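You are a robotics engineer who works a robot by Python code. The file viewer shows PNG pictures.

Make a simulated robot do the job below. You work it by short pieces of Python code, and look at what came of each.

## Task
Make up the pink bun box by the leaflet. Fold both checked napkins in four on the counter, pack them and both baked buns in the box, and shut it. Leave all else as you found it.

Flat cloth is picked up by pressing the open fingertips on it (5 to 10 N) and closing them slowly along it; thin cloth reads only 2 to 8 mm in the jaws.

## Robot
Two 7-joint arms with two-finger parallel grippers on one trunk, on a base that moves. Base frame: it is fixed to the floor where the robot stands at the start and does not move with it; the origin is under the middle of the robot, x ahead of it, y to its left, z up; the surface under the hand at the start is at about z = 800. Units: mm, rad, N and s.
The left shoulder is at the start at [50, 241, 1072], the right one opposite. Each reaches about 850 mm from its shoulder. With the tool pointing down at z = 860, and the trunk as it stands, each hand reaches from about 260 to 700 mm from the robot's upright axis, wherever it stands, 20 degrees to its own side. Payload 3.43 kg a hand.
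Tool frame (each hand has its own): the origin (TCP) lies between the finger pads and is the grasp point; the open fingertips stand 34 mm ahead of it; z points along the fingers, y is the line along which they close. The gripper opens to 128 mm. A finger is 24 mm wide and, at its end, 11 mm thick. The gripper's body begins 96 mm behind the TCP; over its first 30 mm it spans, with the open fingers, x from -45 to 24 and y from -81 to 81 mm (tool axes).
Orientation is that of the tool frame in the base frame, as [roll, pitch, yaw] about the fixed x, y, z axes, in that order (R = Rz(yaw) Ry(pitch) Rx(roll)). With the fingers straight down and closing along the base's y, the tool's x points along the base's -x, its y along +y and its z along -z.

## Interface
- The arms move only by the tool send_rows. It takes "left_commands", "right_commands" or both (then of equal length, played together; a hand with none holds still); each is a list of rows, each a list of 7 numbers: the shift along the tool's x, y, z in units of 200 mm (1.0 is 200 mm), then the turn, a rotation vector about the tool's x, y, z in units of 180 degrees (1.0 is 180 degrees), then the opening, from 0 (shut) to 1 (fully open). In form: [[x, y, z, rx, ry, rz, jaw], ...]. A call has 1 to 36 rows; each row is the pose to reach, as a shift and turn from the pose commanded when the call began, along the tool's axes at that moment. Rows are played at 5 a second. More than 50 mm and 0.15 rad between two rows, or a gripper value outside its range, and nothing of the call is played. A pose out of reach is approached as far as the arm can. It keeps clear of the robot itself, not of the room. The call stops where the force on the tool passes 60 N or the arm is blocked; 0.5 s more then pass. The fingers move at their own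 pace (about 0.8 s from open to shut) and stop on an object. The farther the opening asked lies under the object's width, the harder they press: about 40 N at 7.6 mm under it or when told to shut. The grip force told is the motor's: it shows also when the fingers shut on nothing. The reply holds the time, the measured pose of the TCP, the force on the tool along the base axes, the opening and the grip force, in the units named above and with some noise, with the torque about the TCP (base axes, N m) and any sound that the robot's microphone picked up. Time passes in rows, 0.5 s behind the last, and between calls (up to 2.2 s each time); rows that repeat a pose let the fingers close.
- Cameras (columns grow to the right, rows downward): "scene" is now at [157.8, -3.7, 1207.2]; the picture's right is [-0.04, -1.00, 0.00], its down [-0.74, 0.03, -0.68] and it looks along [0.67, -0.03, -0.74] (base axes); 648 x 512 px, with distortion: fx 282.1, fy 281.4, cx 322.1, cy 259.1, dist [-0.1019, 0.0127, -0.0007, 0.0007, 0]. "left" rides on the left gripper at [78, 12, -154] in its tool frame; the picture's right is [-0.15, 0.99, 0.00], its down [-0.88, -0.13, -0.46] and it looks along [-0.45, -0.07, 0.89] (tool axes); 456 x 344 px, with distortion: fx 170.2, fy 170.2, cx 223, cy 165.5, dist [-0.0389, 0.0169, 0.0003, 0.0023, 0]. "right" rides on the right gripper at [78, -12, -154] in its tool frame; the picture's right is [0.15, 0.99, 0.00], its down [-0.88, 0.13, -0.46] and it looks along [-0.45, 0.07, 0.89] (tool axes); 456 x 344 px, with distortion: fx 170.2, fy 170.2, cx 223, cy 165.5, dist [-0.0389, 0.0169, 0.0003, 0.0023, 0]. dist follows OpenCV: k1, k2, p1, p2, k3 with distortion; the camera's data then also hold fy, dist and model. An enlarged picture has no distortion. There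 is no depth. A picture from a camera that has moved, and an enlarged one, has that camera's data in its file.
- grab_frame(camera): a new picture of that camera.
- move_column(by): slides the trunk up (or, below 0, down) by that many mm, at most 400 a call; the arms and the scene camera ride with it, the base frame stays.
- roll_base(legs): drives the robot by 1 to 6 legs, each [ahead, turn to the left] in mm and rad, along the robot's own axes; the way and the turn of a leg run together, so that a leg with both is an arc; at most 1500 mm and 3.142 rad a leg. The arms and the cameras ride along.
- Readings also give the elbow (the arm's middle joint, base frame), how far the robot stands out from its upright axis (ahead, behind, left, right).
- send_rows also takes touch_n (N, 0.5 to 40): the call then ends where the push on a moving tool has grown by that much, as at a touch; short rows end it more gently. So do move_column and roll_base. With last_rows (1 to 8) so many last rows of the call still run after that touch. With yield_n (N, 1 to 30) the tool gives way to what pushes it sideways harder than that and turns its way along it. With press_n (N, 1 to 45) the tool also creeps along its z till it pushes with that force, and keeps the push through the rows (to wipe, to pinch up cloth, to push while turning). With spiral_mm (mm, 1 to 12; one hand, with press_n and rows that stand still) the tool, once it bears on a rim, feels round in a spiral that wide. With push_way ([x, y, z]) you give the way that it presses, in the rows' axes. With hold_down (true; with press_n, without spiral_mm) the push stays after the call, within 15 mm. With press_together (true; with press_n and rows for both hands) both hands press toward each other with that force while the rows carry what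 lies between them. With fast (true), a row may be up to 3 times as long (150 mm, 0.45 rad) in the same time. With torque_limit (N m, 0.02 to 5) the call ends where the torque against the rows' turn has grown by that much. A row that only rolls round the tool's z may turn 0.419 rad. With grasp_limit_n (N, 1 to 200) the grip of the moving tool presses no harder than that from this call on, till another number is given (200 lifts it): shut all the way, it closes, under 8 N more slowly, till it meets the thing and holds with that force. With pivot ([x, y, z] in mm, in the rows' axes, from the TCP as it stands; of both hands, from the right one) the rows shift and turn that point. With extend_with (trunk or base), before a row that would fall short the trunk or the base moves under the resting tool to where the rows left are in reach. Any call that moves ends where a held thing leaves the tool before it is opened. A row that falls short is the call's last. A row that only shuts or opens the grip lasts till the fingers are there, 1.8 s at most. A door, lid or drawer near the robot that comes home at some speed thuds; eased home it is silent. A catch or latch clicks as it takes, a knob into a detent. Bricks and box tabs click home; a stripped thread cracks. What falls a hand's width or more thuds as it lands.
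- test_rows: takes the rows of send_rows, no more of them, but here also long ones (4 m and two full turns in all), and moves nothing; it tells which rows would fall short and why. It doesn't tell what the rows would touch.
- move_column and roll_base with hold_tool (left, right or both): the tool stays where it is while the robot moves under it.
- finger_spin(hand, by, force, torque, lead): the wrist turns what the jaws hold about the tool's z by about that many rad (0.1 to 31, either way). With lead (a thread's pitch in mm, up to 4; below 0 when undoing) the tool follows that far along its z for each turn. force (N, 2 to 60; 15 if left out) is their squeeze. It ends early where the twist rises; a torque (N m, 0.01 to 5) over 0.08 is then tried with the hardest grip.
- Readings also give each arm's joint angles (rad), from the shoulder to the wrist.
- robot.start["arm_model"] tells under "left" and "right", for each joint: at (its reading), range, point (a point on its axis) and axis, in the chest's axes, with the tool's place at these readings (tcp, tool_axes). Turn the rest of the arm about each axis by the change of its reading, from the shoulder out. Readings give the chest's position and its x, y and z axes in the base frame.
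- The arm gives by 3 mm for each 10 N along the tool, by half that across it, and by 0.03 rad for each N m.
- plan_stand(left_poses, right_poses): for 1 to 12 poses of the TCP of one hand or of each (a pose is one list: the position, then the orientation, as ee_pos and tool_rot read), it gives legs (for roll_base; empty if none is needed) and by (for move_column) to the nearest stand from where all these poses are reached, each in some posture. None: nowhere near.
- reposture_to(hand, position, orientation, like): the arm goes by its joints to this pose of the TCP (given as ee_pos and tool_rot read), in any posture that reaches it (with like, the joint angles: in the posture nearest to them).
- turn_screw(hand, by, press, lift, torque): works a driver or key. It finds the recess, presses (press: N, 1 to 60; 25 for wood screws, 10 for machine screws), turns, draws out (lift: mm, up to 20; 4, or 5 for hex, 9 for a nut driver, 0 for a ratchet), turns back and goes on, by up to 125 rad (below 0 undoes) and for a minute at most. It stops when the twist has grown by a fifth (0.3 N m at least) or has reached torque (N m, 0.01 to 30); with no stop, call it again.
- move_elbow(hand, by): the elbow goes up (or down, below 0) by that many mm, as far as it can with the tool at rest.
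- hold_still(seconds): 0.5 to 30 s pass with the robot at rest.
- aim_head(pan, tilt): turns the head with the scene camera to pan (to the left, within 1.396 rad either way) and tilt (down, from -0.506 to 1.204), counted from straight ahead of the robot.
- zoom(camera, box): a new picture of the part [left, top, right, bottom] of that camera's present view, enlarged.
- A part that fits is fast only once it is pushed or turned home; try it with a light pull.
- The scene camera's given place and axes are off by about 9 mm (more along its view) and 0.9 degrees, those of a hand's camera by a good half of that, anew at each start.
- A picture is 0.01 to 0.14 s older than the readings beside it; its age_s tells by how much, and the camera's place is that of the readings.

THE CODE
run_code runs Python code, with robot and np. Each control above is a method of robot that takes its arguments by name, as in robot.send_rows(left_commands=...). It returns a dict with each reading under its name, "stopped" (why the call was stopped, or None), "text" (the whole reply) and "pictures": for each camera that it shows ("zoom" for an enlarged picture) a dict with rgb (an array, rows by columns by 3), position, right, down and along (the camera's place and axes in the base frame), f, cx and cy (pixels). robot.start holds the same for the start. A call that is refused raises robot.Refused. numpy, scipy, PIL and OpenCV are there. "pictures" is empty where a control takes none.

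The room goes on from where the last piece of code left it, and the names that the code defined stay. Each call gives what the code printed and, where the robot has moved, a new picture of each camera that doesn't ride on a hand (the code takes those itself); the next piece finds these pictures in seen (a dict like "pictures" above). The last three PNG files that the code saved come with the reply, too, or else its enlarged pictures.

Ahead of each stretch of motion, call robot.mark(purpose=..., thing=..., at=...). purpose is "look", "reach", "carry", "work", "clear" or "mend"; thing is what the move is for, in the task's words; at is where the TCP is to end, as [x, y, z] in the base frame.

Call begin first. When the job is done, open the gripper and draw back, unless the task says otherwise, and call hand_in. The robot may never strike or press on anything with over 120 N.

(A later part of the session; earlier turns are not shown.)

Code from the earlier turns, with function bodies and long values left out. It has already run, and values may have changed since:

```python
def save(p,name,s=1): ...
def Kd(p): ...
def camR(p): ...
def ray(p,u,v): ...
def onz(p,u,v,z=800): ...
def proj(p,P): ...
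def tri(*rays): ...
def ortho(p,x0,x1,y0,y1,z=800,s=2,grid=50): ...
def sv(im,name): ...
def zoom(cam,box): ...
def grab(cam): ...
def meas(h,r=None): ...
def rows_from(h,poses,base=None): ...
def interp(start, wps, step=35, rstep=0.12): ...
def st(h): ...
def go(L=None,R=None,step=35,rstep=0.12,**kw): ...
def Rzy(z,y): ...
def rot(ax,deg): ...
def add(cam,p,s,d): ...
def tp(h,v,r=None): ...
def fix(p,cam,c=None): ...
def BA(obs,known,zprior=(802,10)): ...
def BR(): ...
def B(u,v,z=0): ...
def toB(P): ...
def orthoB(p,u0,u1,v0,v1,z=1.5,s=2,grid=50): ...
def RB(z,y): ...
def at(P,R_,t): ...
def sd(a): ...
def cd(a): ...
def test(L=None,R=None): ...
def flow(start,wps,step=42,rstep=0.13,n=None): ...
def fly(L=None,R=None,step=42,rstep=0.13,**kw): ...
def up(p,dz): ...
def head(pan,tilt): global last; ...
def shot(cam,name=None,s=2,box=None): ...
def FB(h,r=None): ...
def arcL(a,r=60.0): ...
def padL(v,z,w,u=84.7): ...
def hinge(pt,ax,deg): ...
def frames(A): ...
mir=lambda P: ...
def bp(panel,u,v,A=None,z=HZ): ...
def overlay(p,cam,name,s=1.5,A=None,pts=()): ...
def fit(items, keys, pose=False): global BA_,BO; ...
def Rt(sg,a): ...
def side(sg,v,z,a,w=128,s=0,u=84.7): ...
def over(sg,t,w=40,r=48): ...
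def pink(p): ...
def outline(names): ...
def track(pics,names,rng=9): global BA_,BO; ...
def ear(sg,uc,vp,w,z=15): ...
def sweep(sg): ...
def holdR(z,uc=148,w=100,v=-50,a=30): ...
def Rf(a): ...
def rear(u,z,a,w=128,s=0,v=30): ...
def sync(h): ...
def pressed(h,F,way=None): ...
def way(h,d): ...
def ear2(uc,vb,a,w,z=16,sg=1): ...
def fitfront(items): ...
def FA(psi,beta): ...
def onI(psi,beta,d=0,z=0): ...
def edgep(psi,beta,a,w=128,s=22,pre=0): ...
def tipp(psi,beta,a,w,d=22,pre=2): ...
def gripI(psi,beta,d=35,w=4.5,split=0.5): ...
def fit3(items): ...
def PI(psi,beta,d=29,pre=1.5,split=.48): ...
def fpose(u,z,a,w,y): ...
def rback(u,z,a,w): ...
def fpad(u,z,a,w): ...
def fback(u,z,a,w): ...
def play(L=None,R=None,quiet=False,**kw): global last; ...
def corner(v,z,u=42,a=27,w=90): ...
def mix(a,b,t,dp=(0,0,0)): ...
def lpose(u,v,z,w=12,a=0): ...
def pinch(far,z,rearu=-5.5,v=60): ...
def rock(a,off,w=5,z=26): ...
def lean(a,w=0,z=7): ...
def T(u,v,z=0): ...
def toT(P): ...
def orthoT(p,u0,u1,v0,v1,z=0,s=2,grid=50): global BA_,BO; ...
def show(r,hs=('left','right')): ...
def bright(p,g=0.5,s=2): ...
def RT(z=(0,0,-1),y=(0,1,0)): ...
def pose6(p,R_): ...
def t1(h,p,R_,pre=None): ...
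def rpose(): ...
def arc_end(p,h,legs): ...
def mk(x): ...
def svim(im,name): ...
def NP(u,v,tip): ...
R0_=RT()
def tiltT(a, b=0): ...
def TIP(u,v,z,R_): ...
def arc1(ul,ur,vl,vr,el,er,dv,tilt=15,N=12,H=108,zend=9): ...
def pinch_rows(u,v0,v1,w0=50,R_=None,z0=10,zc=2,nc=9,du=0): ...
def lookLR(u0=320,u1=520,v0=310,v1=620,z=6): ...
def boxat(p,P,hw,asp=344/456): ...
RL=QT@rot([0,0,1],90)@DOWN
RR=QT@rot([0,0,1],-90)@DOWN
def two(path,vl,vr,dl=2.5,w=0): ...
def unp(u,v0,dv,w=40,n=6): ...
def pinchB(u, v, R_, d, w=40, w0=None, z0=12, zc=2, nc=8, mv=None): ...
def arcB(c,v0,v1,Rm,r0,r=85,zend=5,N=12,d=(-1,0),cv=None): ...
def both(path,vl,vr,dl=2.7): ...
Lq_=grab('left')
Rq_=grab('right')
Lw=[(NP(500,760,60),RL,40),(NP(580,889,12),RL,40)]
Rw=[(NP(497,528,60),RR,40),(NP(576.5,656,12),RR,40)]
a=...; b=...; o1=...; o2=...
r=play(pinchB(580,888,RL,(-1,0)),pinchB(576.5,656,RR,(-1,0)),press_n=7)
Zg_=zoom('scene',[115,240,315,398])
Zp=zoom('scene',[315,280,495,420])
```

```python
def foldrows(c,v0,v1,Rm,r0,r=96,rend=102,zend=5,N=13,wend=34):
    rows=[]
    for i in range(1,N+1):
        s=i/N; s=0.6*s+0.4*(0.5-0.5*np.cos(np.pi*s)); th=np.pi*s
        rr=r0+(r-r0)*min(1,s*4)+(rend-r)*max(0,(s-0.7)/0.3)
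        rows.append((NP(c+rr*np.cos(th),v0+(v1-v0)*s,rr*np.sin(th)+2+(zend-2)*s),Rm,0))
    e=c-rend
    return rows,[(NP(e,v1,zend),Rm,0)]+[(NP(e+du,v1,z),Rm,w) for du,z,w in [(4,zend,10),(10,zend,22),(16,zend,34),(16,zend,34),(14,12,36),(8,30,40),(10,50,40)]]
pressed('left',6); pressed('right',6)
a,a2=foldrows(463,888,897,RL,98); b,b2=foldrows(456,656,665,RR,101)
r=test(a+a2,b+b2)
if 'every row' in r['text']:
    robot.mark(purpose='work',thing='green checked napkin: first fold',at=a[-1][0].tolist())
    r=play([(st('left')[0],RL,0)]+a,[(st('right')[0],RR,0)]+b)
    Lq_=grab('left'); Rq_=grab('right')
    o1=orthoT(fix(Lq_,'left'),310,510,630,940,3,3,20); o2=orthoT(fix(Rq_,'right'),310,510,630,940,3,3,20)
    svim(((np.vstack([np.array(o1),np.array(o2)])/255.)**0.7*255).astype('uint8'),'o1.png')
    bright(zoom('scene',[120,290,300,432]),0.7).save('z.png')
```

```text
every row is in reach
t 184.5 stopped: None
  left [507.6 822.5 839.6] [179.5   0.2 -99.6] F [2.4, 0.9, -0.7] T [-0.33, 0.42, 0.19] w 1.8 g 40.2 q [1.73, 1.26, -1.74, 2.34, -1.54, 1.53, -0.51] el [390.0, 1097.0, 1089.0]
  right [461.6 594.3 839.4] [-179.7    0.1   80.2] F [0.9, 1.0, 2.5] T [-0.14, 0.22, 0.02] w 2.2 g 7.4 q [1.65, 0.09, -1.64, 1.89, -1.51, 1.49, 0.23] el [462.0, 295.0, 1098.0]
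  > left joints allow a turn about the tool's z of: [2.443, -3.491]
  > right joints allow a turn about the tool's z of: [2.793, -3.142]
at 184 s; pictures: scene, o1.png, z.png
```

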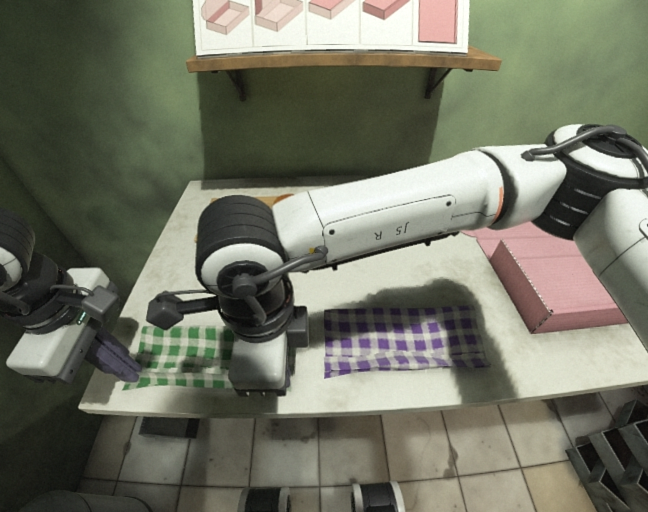

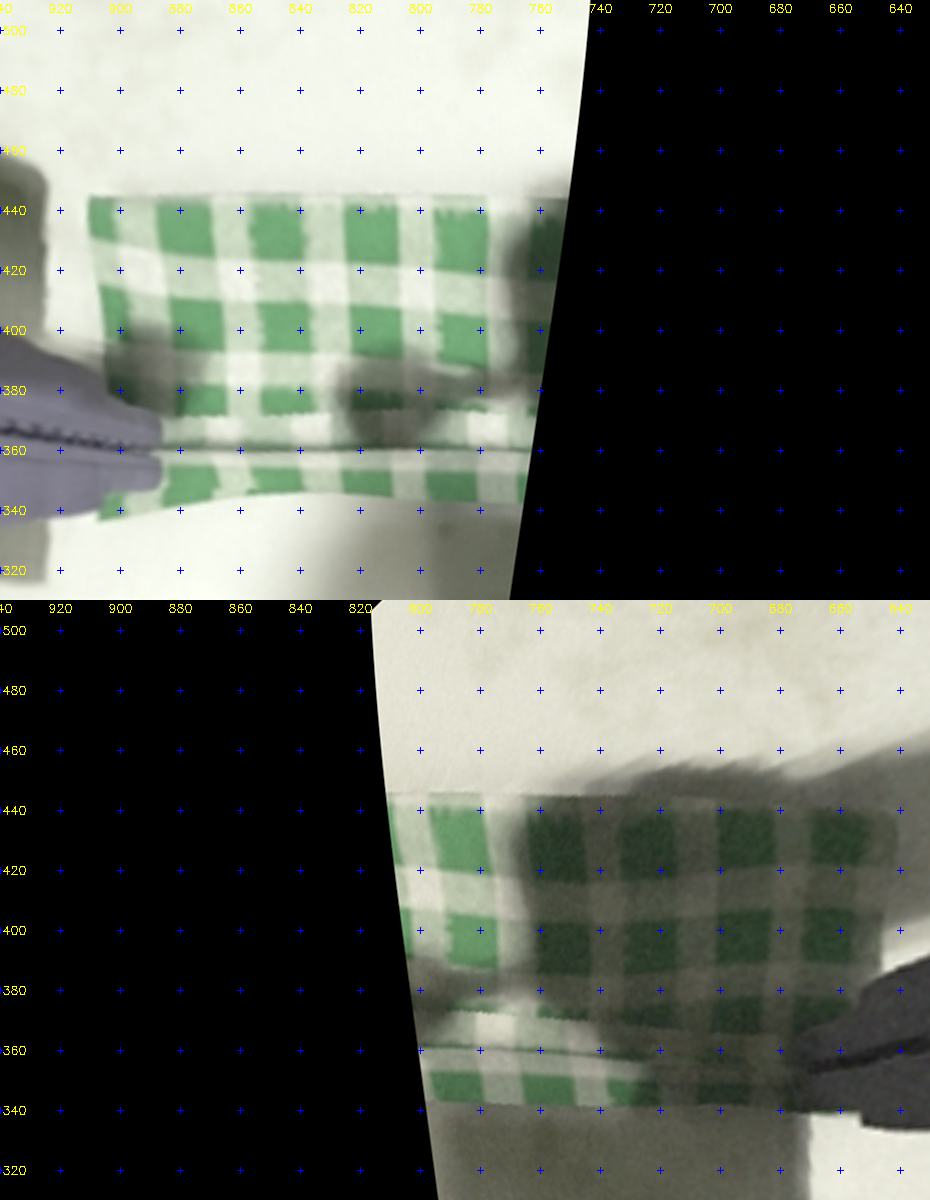

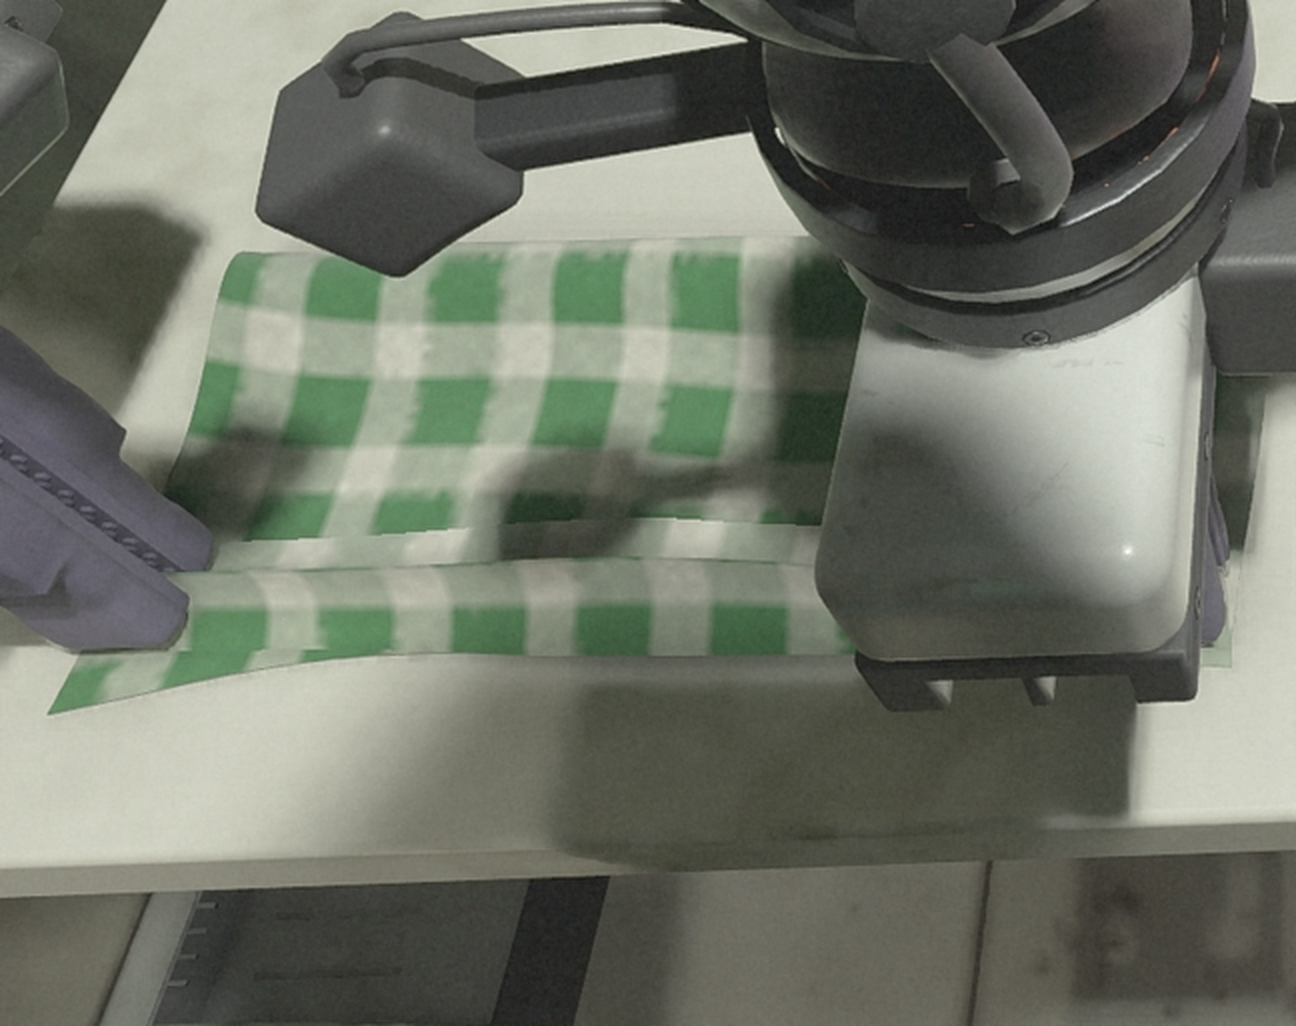

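```python
Zc_=fix(zoom('scene',[120,290,300,432]),'scene')
print(toT(onz(Zc_,1232/2,665/2,801)),toT(onz(Zc_,48/2,713/2,801)))
def both2(path,vl,vr,dl):
    return [(NP(u+dl,vl,z),RL,w) for u,z,w in path],[(NP(u-dl,vr,z),RR,w) for u,z,w in path]
nc=335.5
path=[(364,24,0),(380,54,0),(408,80,0),(444,92,0),(474,88,0),(492,78,0),(490,80,0)]
for th in (88,106,124,142,158,171): path.append((nc+129+85*np.cos(np.radians(th)),85*np.sin(np.radians(th))+4,0))
path+=[(nc+44,6,0)]
a,b=both2(path,896,664,1.5)
r=test(a,b)
if 'every row' in r['text']:
    robot.mark(purpose='mend',thing='green checked napkin: first fold',at=a[-1][0].tolist())
    r=play(a,b)
    Lq_=grab('left'); Rq_=grab('right')
    o1=orthoT(fix(Lq_,'left'),310,510,630,940,3,3,20); o2=orthoT(fix(Rq_,'right'),310,510,630,940,3,3,20)
    svim(((np.vstack([np.array(o1),np.array(o2)])/255.)**0.7*255).astype('uint8'),'o1.png')
    bright(zoom('scene',[120,290,300,432]),0.7).save('z.png')
```

```text
[336.5 651.    1. ] [335.2 909.7   1. ]
every row is in reach
t 187.7 stopped: None
  left [527.6 818.3 840.1] [179.5   0.2 -99.6] F [1.0, 0.6, 2.4] T [-0.2, 0.22, 0.06] w 1.8 g 40.2 q [1.73, 1.22, -1.74, 2.26, -1.54, 1.52, -0.54] el [402.0, 1089.0, 1092.0]
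  right [485.  589.5 839.7] [-179.9    0.2   80.3] F [2.1, 0.7, 1.4] T [-0.05, 0.36, 0.09] w 2.2 g 7.4 q [1.65, 0.1, -1.64, 1.83, -1.51, 1.49, 0.16] el [462.0, 291.0, 1099.0]
  > left joints allow a turn about the tool's z of: [2.443, -3.491]
  > right joints allow a turn about the tool's z of: [2.793, -3.142]
at 188 s; pictures: scene, o1.png, z.png
```

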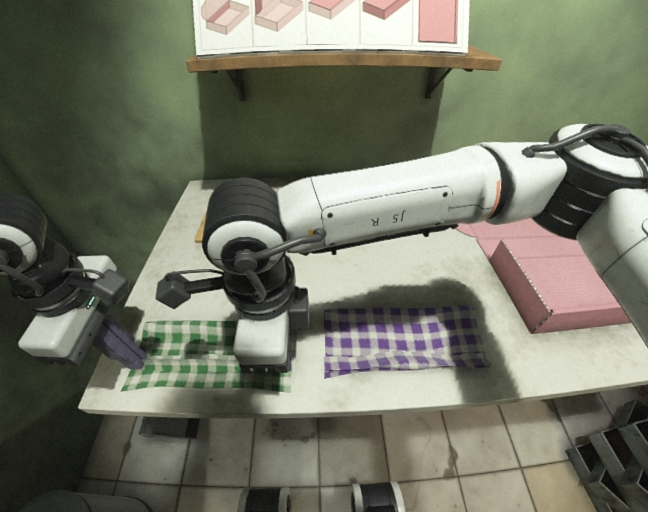

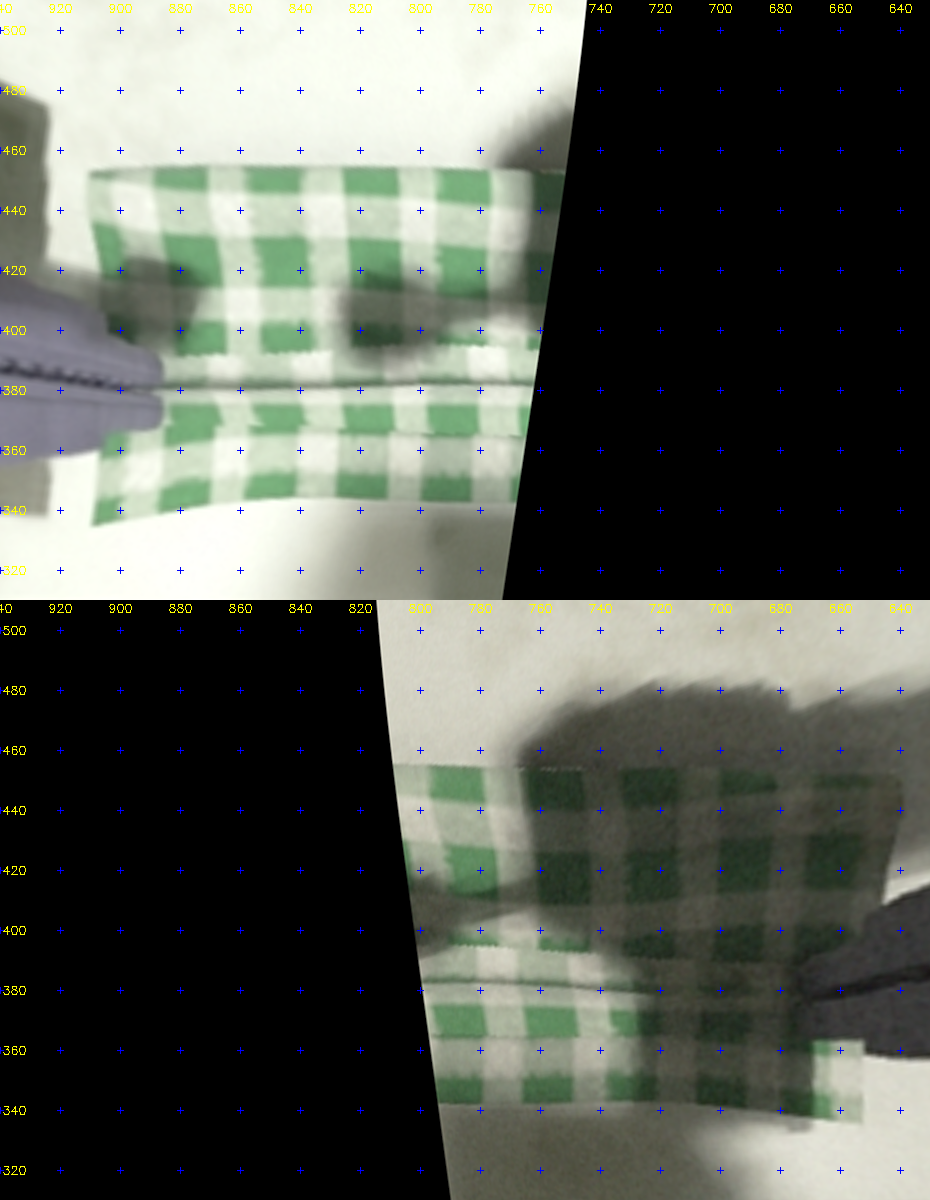

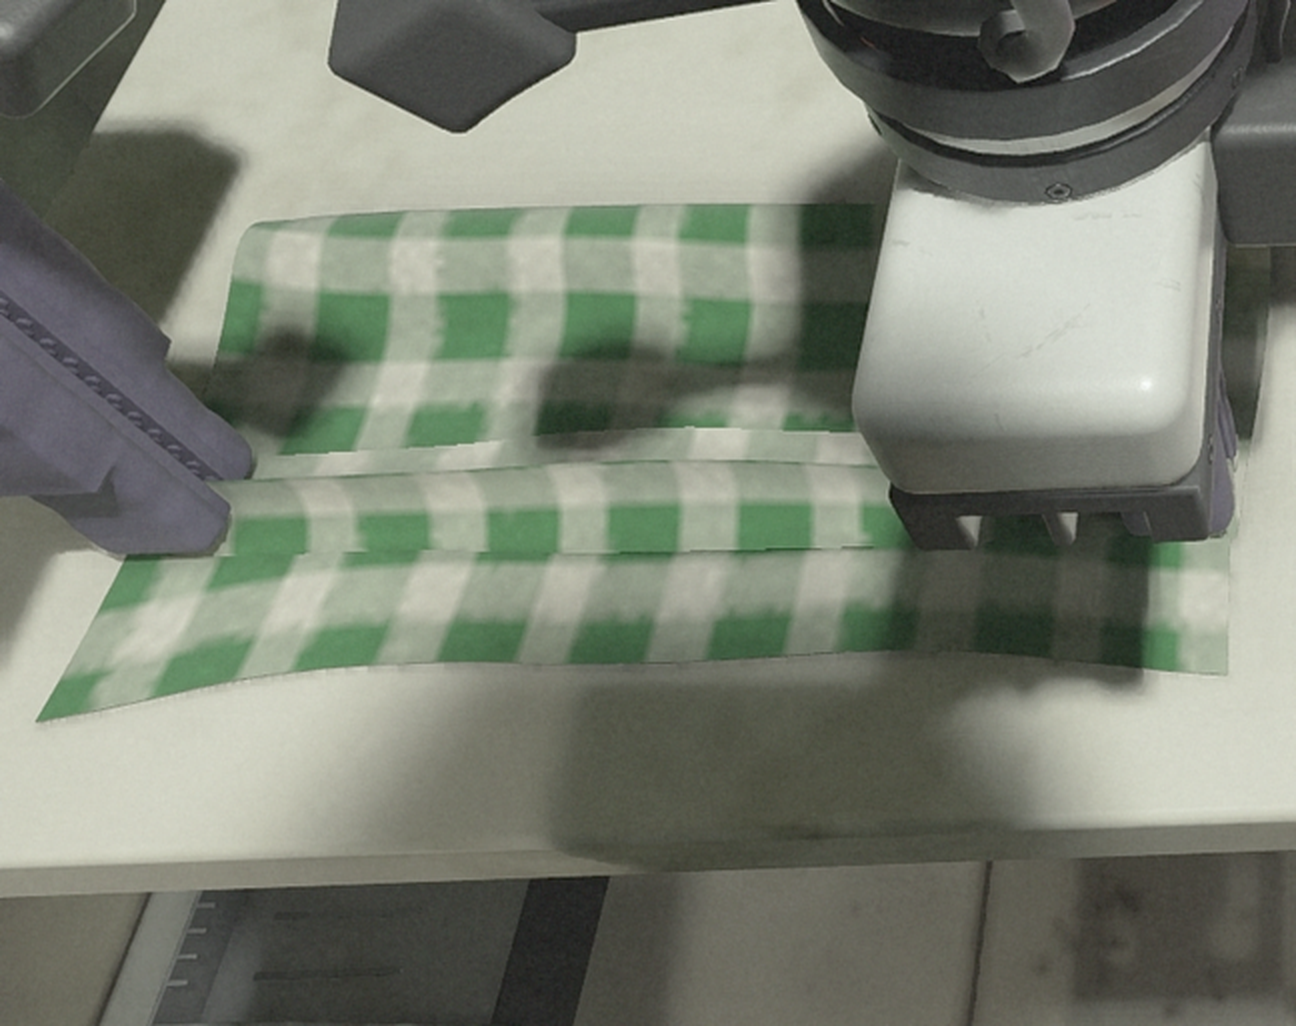

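```python
e=nc+44
a,b=both2([(e-3,14,0),(e-13,20,0),(e-24,16,0),(e-30,8,0),(e-31,5,0),(e-27,5,10),(e-21,5,22),(e-15,5,34),(e-15,5,34)],896,664,1.0)
robot.mark(purpose='work',thing='green checked napkin: first fold, lay the edge down',at=a[-1][0].tolist())
r=play(a,b)
a,b=both2([(e-17,12,36),(e-22,28,40),(e-16,52,44)],896,664,1.0)
robot.mark(purpose='clear',thing='green checked napkin',at=a[-1][0].tolist())
r=play(a,b)
Lq_=grab('left'); Rq_=grab('right')
o1=orthoT(fix(Lq_,'left'),310,510,630,940,3,3,20); o2=orthoT(fix(Rq_,'right'),310,510,630,940,3,3,20)
svim(((np.vstack([np.array(o1),np.array(o2)])/255.)**0.7*255).astype('uint8'),'o1.png')
bright(zoom('scene',[120,290,300,432]),0.7).save('z.png')
```

```text
t 189.7 stopped: None
  left [512.8 821.  839.1] [179.6   0.2 -99.5] F [-1.7, 2.5, -1.4] T [-0.61, -0.22, 0.04] w 33.9 g 0.0 q [1.77, 1.25, -1.79, 2.32, -1.54, 1.51, -0.52] el [393.0, 1095.0, 1093.0]
  right [471.3 591.1 838.9] [-179.7    0.2   80.3] F [-0.8, 0.3, -0.4] T [-0.25, -0.01, -0.12] w 34.3 g 0.1 q [1.65, 0.1, -1.64, 1.87, -1.5, 1.49, 0.2] el [462.0, 292.0, 1098.0]
  > left joints allow a turn about the tool's z of: [2.443, -3.491]
  > right joints allow a turn about the tool's z of: [2.793, -3.142]
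t 190.9 stopped: None
  left [511.8 820.7 886.6] [179.6   0.1 -99.5] F [-1.3, 1.3, -1.7] T [-0.29, -0.24, -0.01] w 43.8 g 0.1 q [1.86, 1.24, -1.7, 2.31, -1.4, 1.62, -0.52] el [391.0, 1094.0, 1105.0]
  right [470.  592.2 886.4] [-179.7    0.1   80.3] F [1.7, -0.3, -2.6] T [-0.09, 0.3, -0.11] w 44.2 g 0.1 q [1.73, 0.1, -1.55, 1.86, -1.41, 1.56, 0.19] el [459.0, 292.0, 1122.0]
  > left joints allow a turn about the tool's z of: [2.443, -3.491]
  > right joints allow a turn about the tool's z of: [3.491, -3.142]
at 191 s; pictures: scene, o1.png, z.png
```

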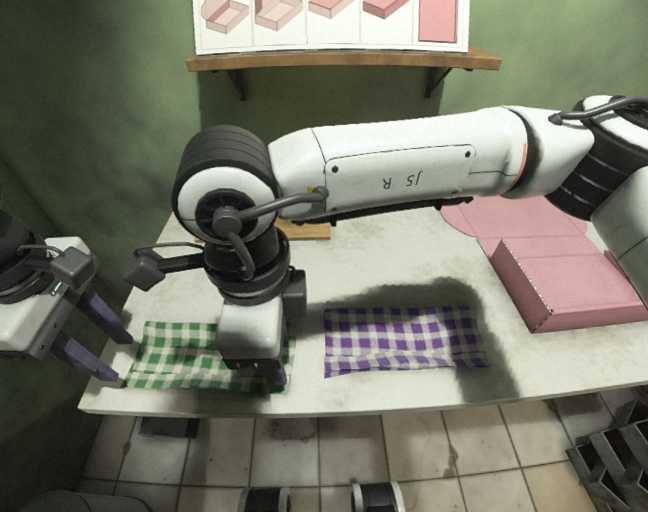

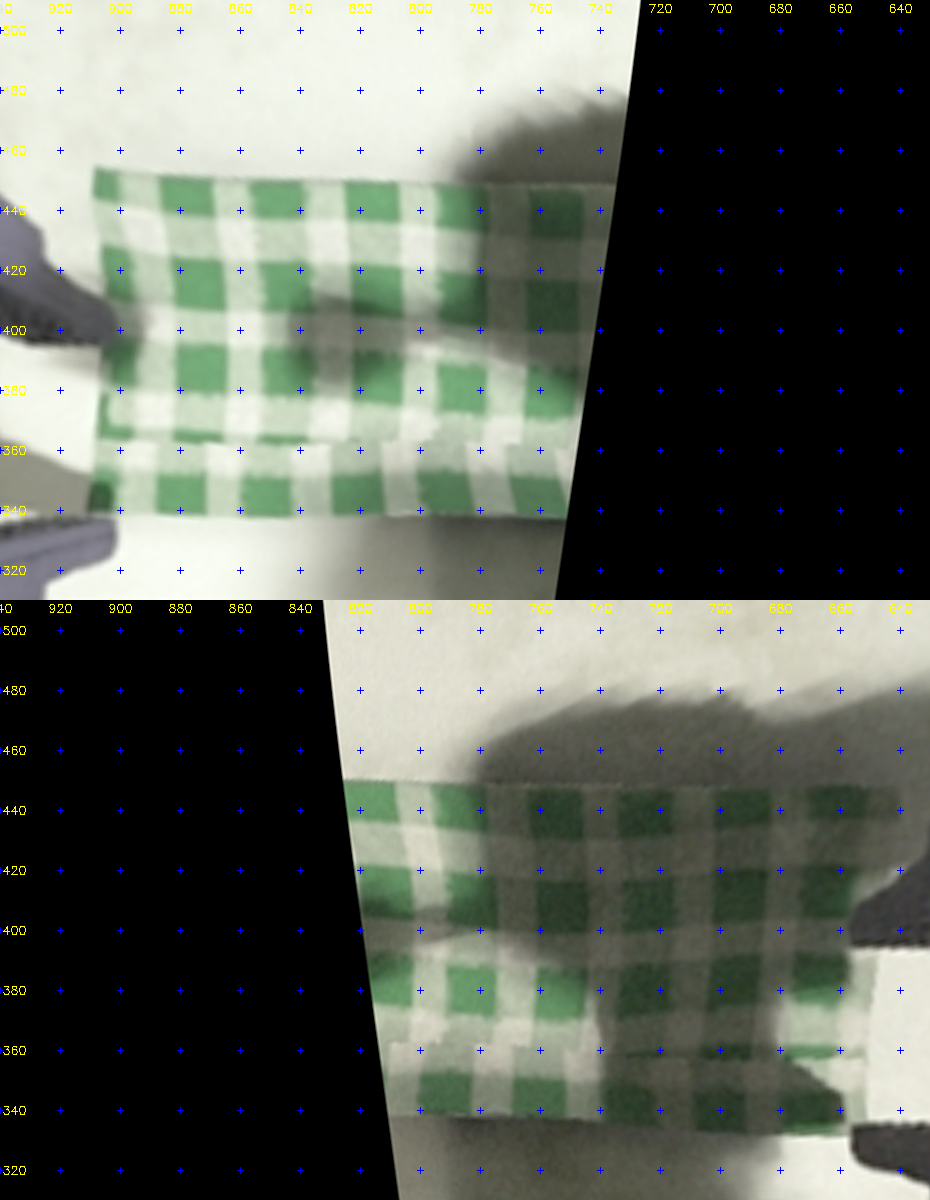

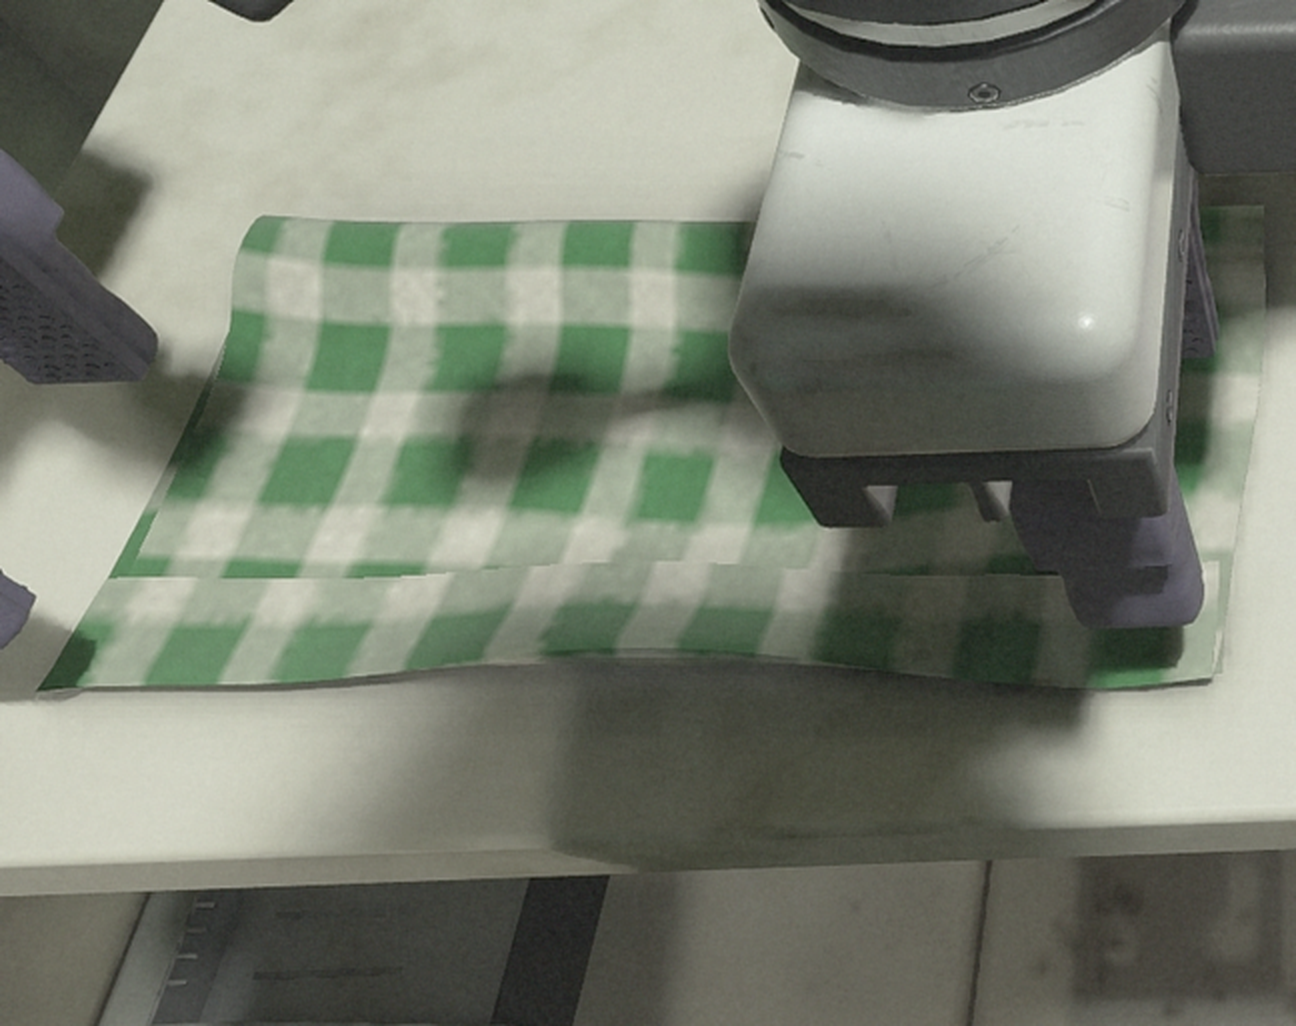

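```python
Lw=[(NP(394,880,14),R0_,44)]
Rw=[(NP(417,572,14),R0_,44)]
a=flow(st('left'),Lw,35,0.14); b=flow(st('right'),Rw,35,0.14,n=len(a))
r=test(a,b)
if 'every row' in r['text']:
    robot.mark(purpose='reach',thing='checked napkins, left short edges',at=a[-1][0].tolist())
    play(a,b)
    a=zoom('left',[110,40,340,213]); b=zoom('right',[110,40,340,213])
    o1=orthoT(fix(a,'left'),320,470,800,930,3,4,10); o2=orthoT(fix(b,'right'),340,490,495,625,3,4,10)
    svim(((np.hstack([np.array(o1),np.array(o2)])/255.)**0.6*255).astype('uint8'),'o1.png')
```

```text
every row is in reach
t 194.0 stopped: None
  left [537.9 800.2 848.2] [-179.9   -0.3  170.3] F [-1.5, 2.5, 1.8] T [-0.58, -0.25, 0.15] w 43.8 g 0.1 q [1.73, 1.14, -1.71, 2.22, -1.51, 1.53, -2.08] el [420.0, 1076.0, 1094.0]
  right [508.3 491.3 847.7] [-179.8   -0.4  170.5] F [-2.1, 2.6, 0.1] T [-0.54, -0.09, 0.02] w 44.2 g 0.0 q [1.61, 0.41, -1.58, 1.94, -1.53, 1.56, -1.61] el [430.0, 202.0, 1086.0]
  > left joints allow a turn about the tool's z of: [0.873, -5.061]
  > right joints allow a turn about the tool's z of: [4.538, -1.396]
at 194 s; pictures: scene, o1.png
```

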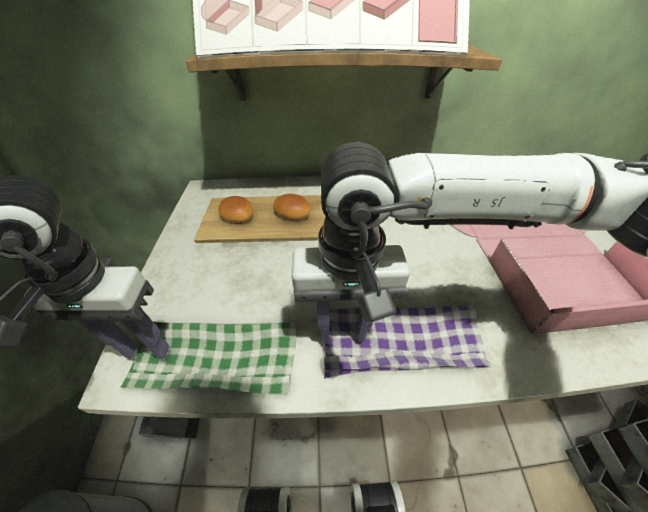

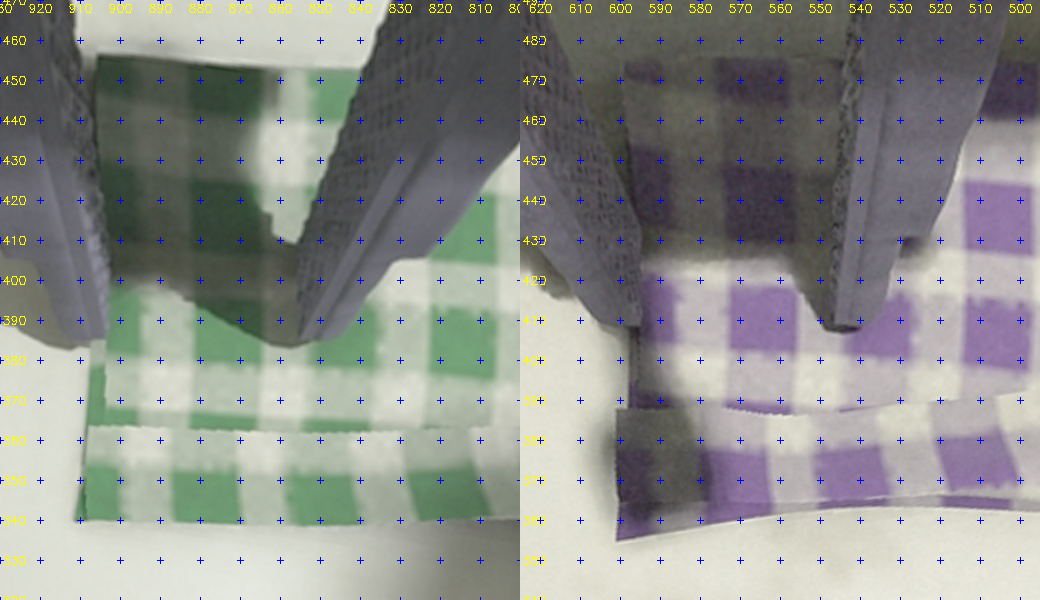

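```python
robot.mark(purpose='work',thing='checked napkins: pinch up the left short edges',at=NP(394,853,2).tolist())
r=play(pinchB(394,874.5,R0_,(0,-1),w=44,z0=14,zc=3,nc=9),pinchB(417,566.5,R0_,(0,-1),w=44,z0=14,zc=3,nc=9),press_n=8)
a=zoom('left',[110,40,340,213]); b=zoom('right',[110,40,340,213]); bright(a,0.7).save('l1.png'); bright(b,0.7).save('r1.png')
bright(zoom('scene',[110,290,300,440]),0.7).save('z.png')
```

```text
t 197.6 stopped: None
  left [533.7 774.2 835.8] [179.9   0.  170.5] F [0.1, 4.0, 8.0] T [-0.34, 0.11, -0.02] w 7.5 g 18.2 q [1.69, 1.05, -1.71, 2.22, -1.55, 1.51, -1.99] el [442.0, 1059.0, 1092.0]
  right [503.9 466.8 835.7] [179.7   0.1 170.6] F [0.9, 1.8, 9.1] T [-0.17, 0.45, 0.05] w 9.0 g 40.0 q [1.59, 0.5, -1.6, 2.0, -1.57, 1.54, -1.64] el [415.0, 178.0, 1078.0]
  > left joints allow a turn about the tool's z of: [0.873, -4.887]
  > right joints allow a turn about the tool's z of: [4.538, -1.222]
  >> left_mean force: [0.07, 4.53, 9.32]
  >> right_mean force: [0.9, 2.34, 7.49]
at 198 s; pictures: scene, l1.png, r1.png, z.png
```

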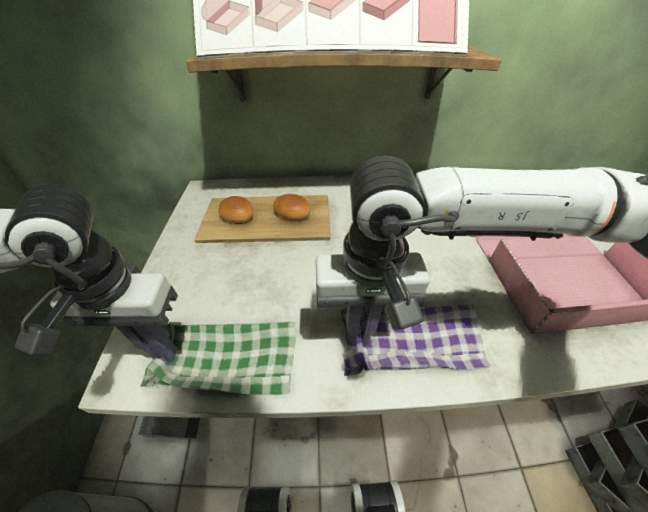

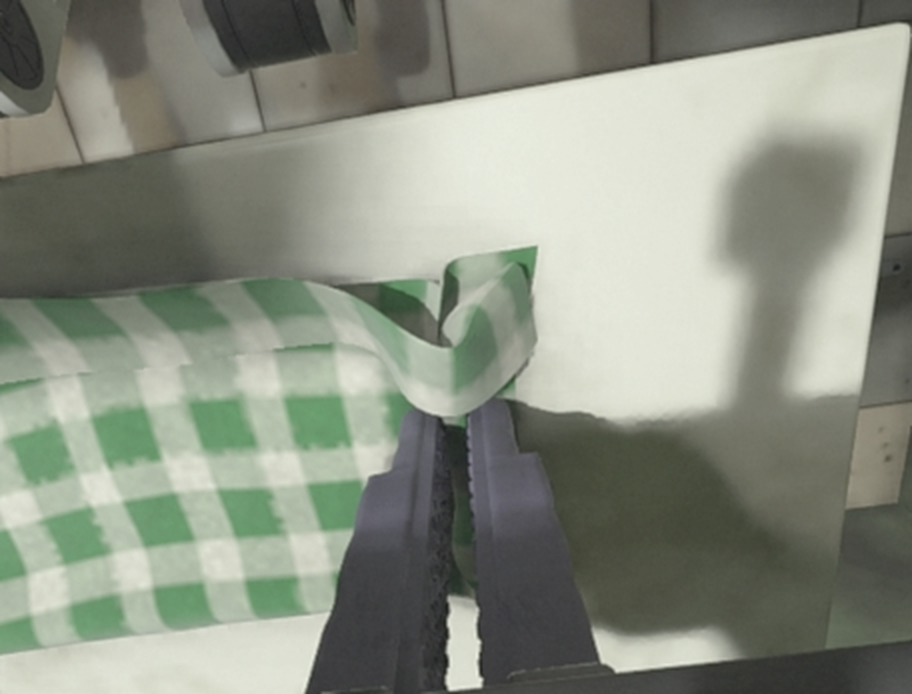

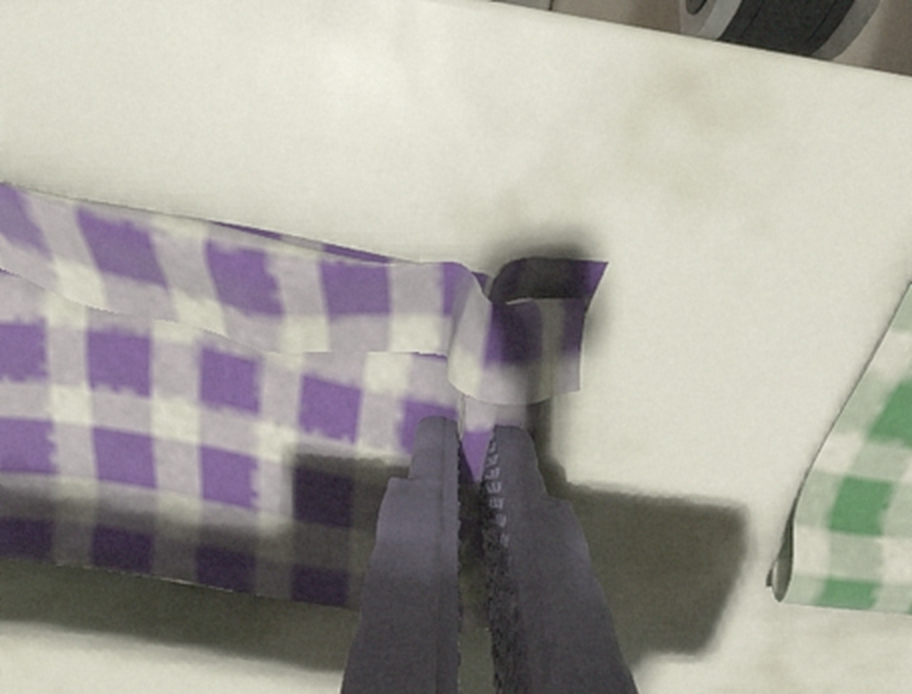

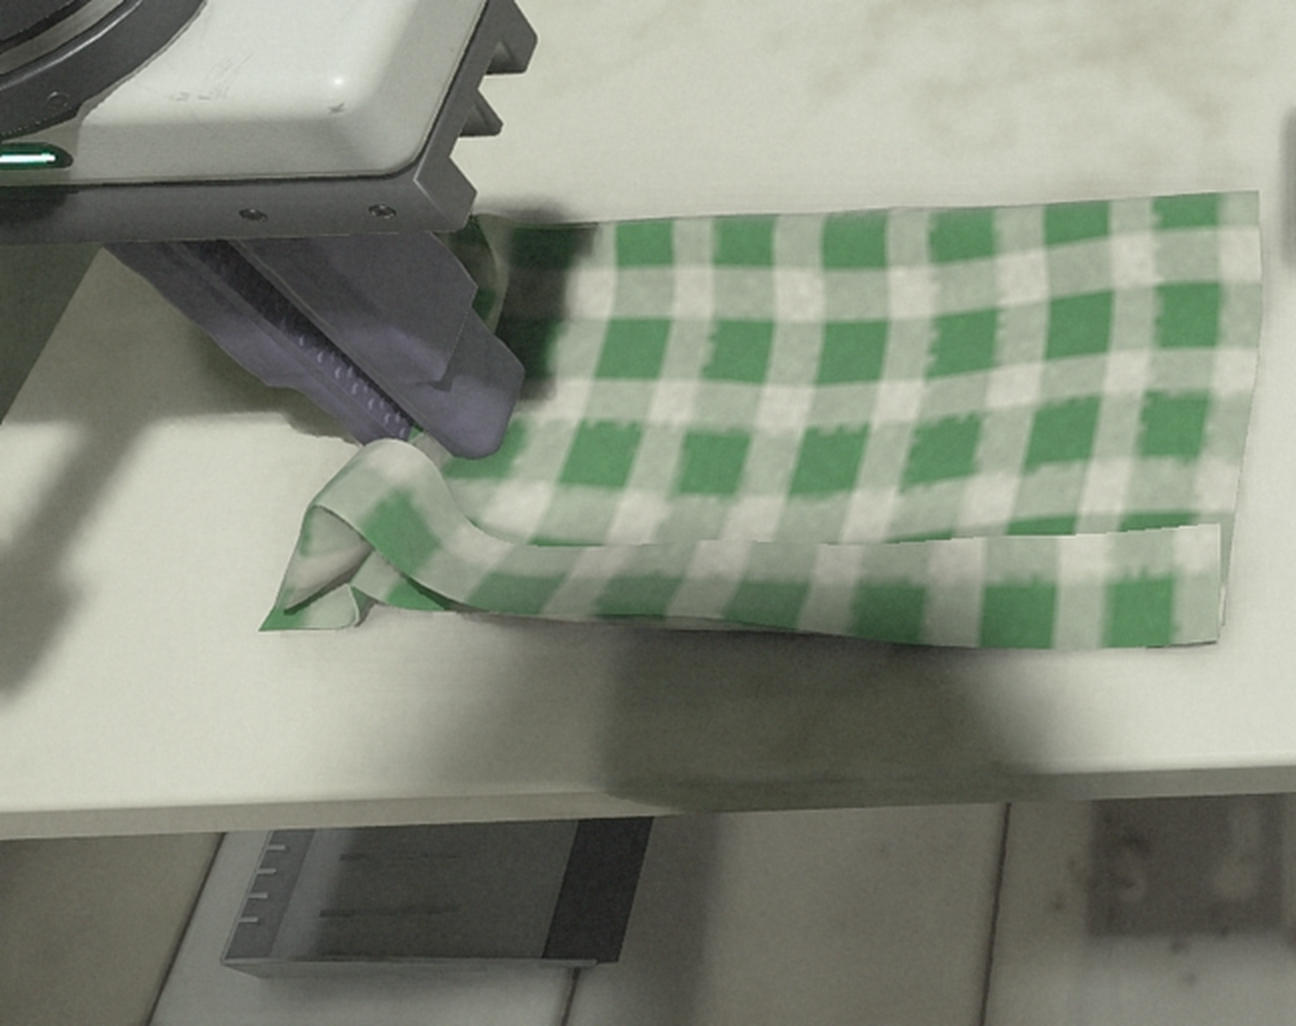

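```python
Zs_=fix(zoom('scene',[260,290,500,400]),'scene'); 
def arcV(u,c,r0,r=80,zend=7,N=12):
    rows=[]
    for i in range(1,N+1):
        s=i/N; s=0.6*s+0.4*(0.5-0.5*np.cos(np.pi*s)); th=np.pi*s
        rr=r0+(r-r0)*min(1,s*4)
        rows.append((NP(u,c+rr*np.cos(th),rr*np.sin(th)+3+(zend-3)*s),R0_,0))
    return rows
pressed('left',8); pressed('right',8)
a=arcV(394,777,76.5); b=arcV(417,467,78.5)
r=test(a,b)
if 'every row' in r['text']:
    robot.mark(purpose='work',thing='checked napkins: second folds',at=a[-1][0].tolist())
    r=play(a,b)
    a=zoom('left',[110,40,340,213]); b=zoom('right',[110,40,340,213]); bright(a,0.7).save('l1.png'); bright(b,0.7).save('r1.png')
    o1=orthoT(fix(a,'left'),310,480,630,800,5,3,20); o2=orthoT(fix(b,'right'),330,500,320,490,5,3,20)
    svim(((np.hstack([np.array(o1),np.array(o2)])/255.)**0.6*255).astype('uint8'),'o1.png')
```

```text
every row is in reach
t 200.4 stopped: None
  left [506.1 619.5 842.4] [179.8  -0.5 170. ] F [-0.3, 0.0, 1.7] T [-0.03, -0.05, 0.04] w 7.0 g 17.2 q [1.7, 0.51, -1.7, 2.07, -1.49, 1.47, -1.61] el [529.0, 917.0, 1109.0]
  right [475.8 309.  842.1] [-179.4   -0.4  169.8] F [1.0, -0.5, 2.2] T [0.05, 0.19, 0.07] w 9.0 g 40.4 q [1.57, 1.02, -1.56, 2.16, -1.56, 1.59, -1.98] el [294.0, 73.0, 1075.0]
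  > left joints allow a turn about the tool's z of: [1.396, -5.061]
  > right joints allow a turn about the tool's z of: [4.887, -0.873]
at 200 s; pictures: scene, l1.png, r1.png, o1.png
```

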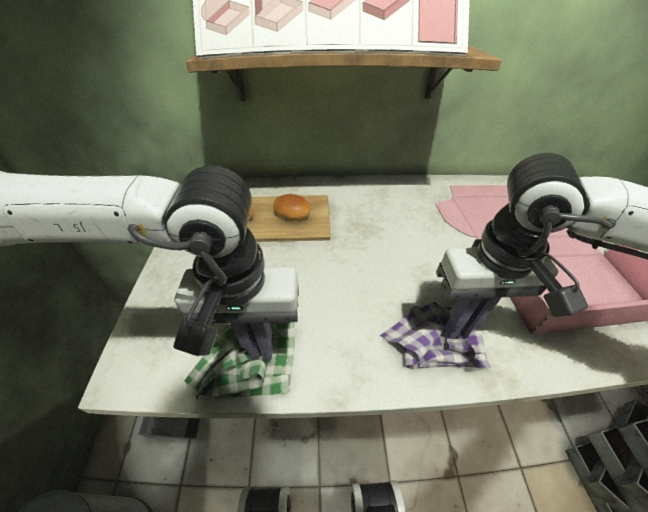

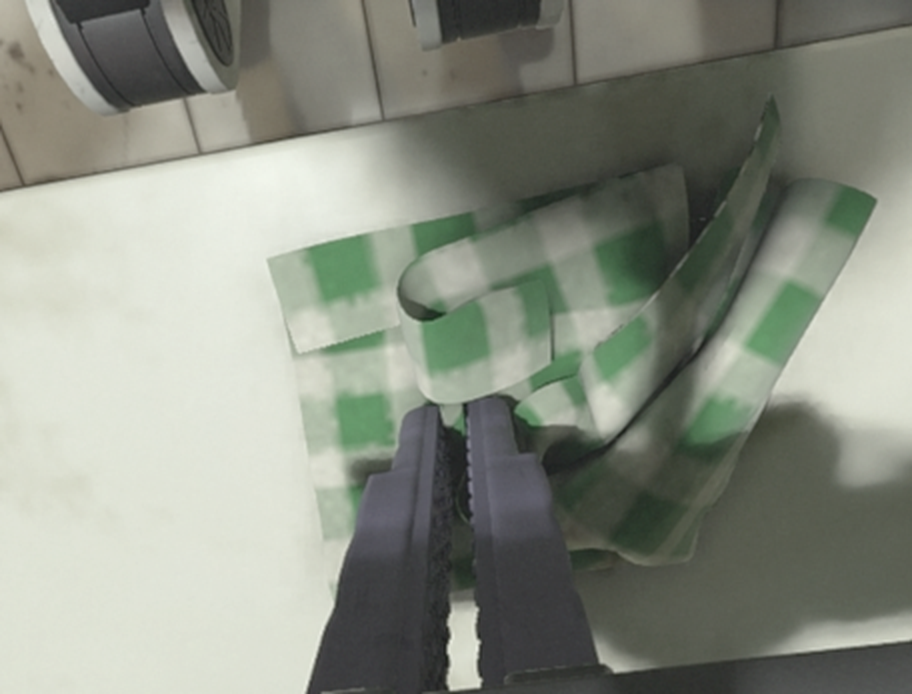

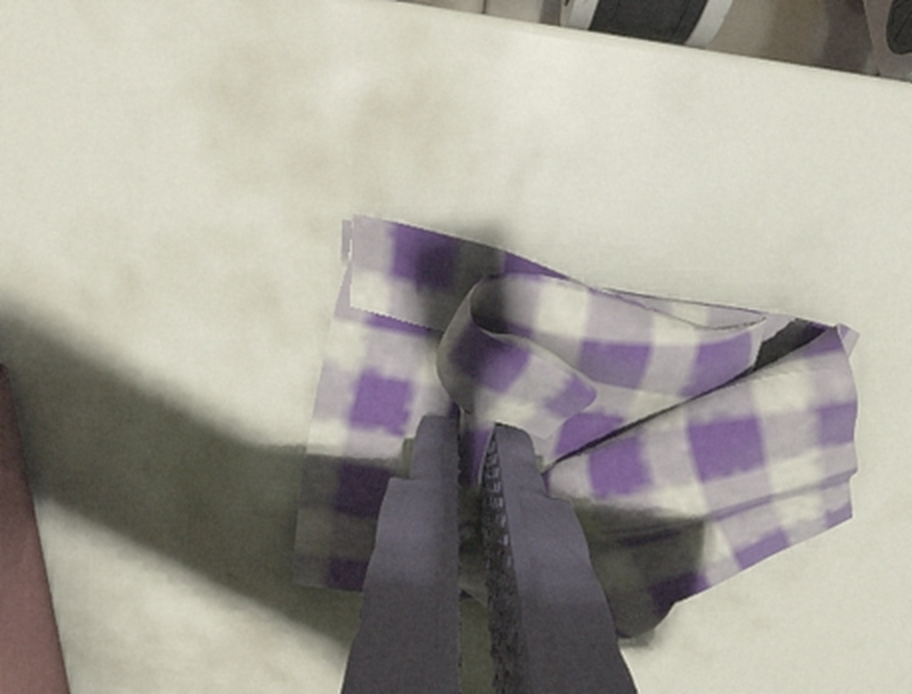

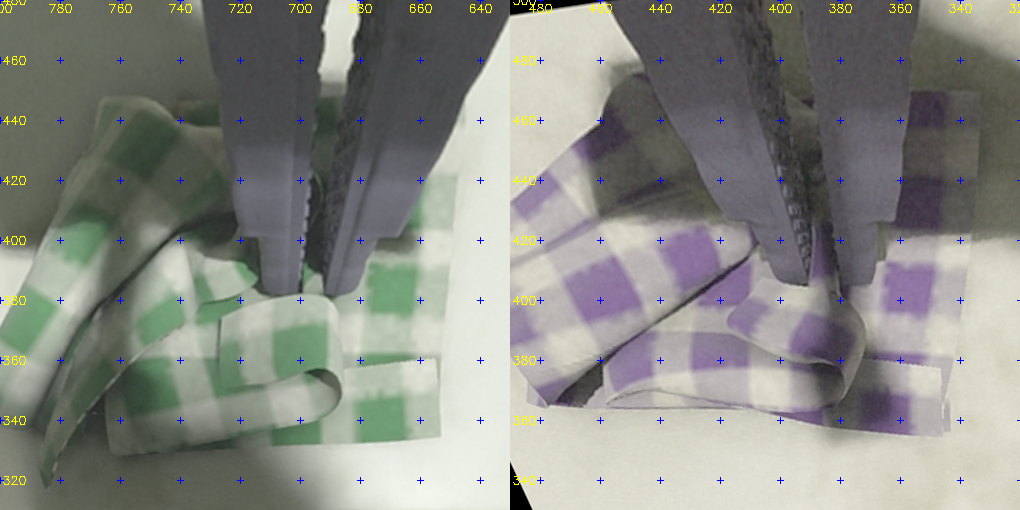

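```python
bright(zoom('scene',[170,300,310,410]),0.7).save('z.png'); bright(zoom('scene',[370,280,510,390]),0.7).save('z2.png')
```

```text
at 200 s; pictures: z.png, z2.png
```

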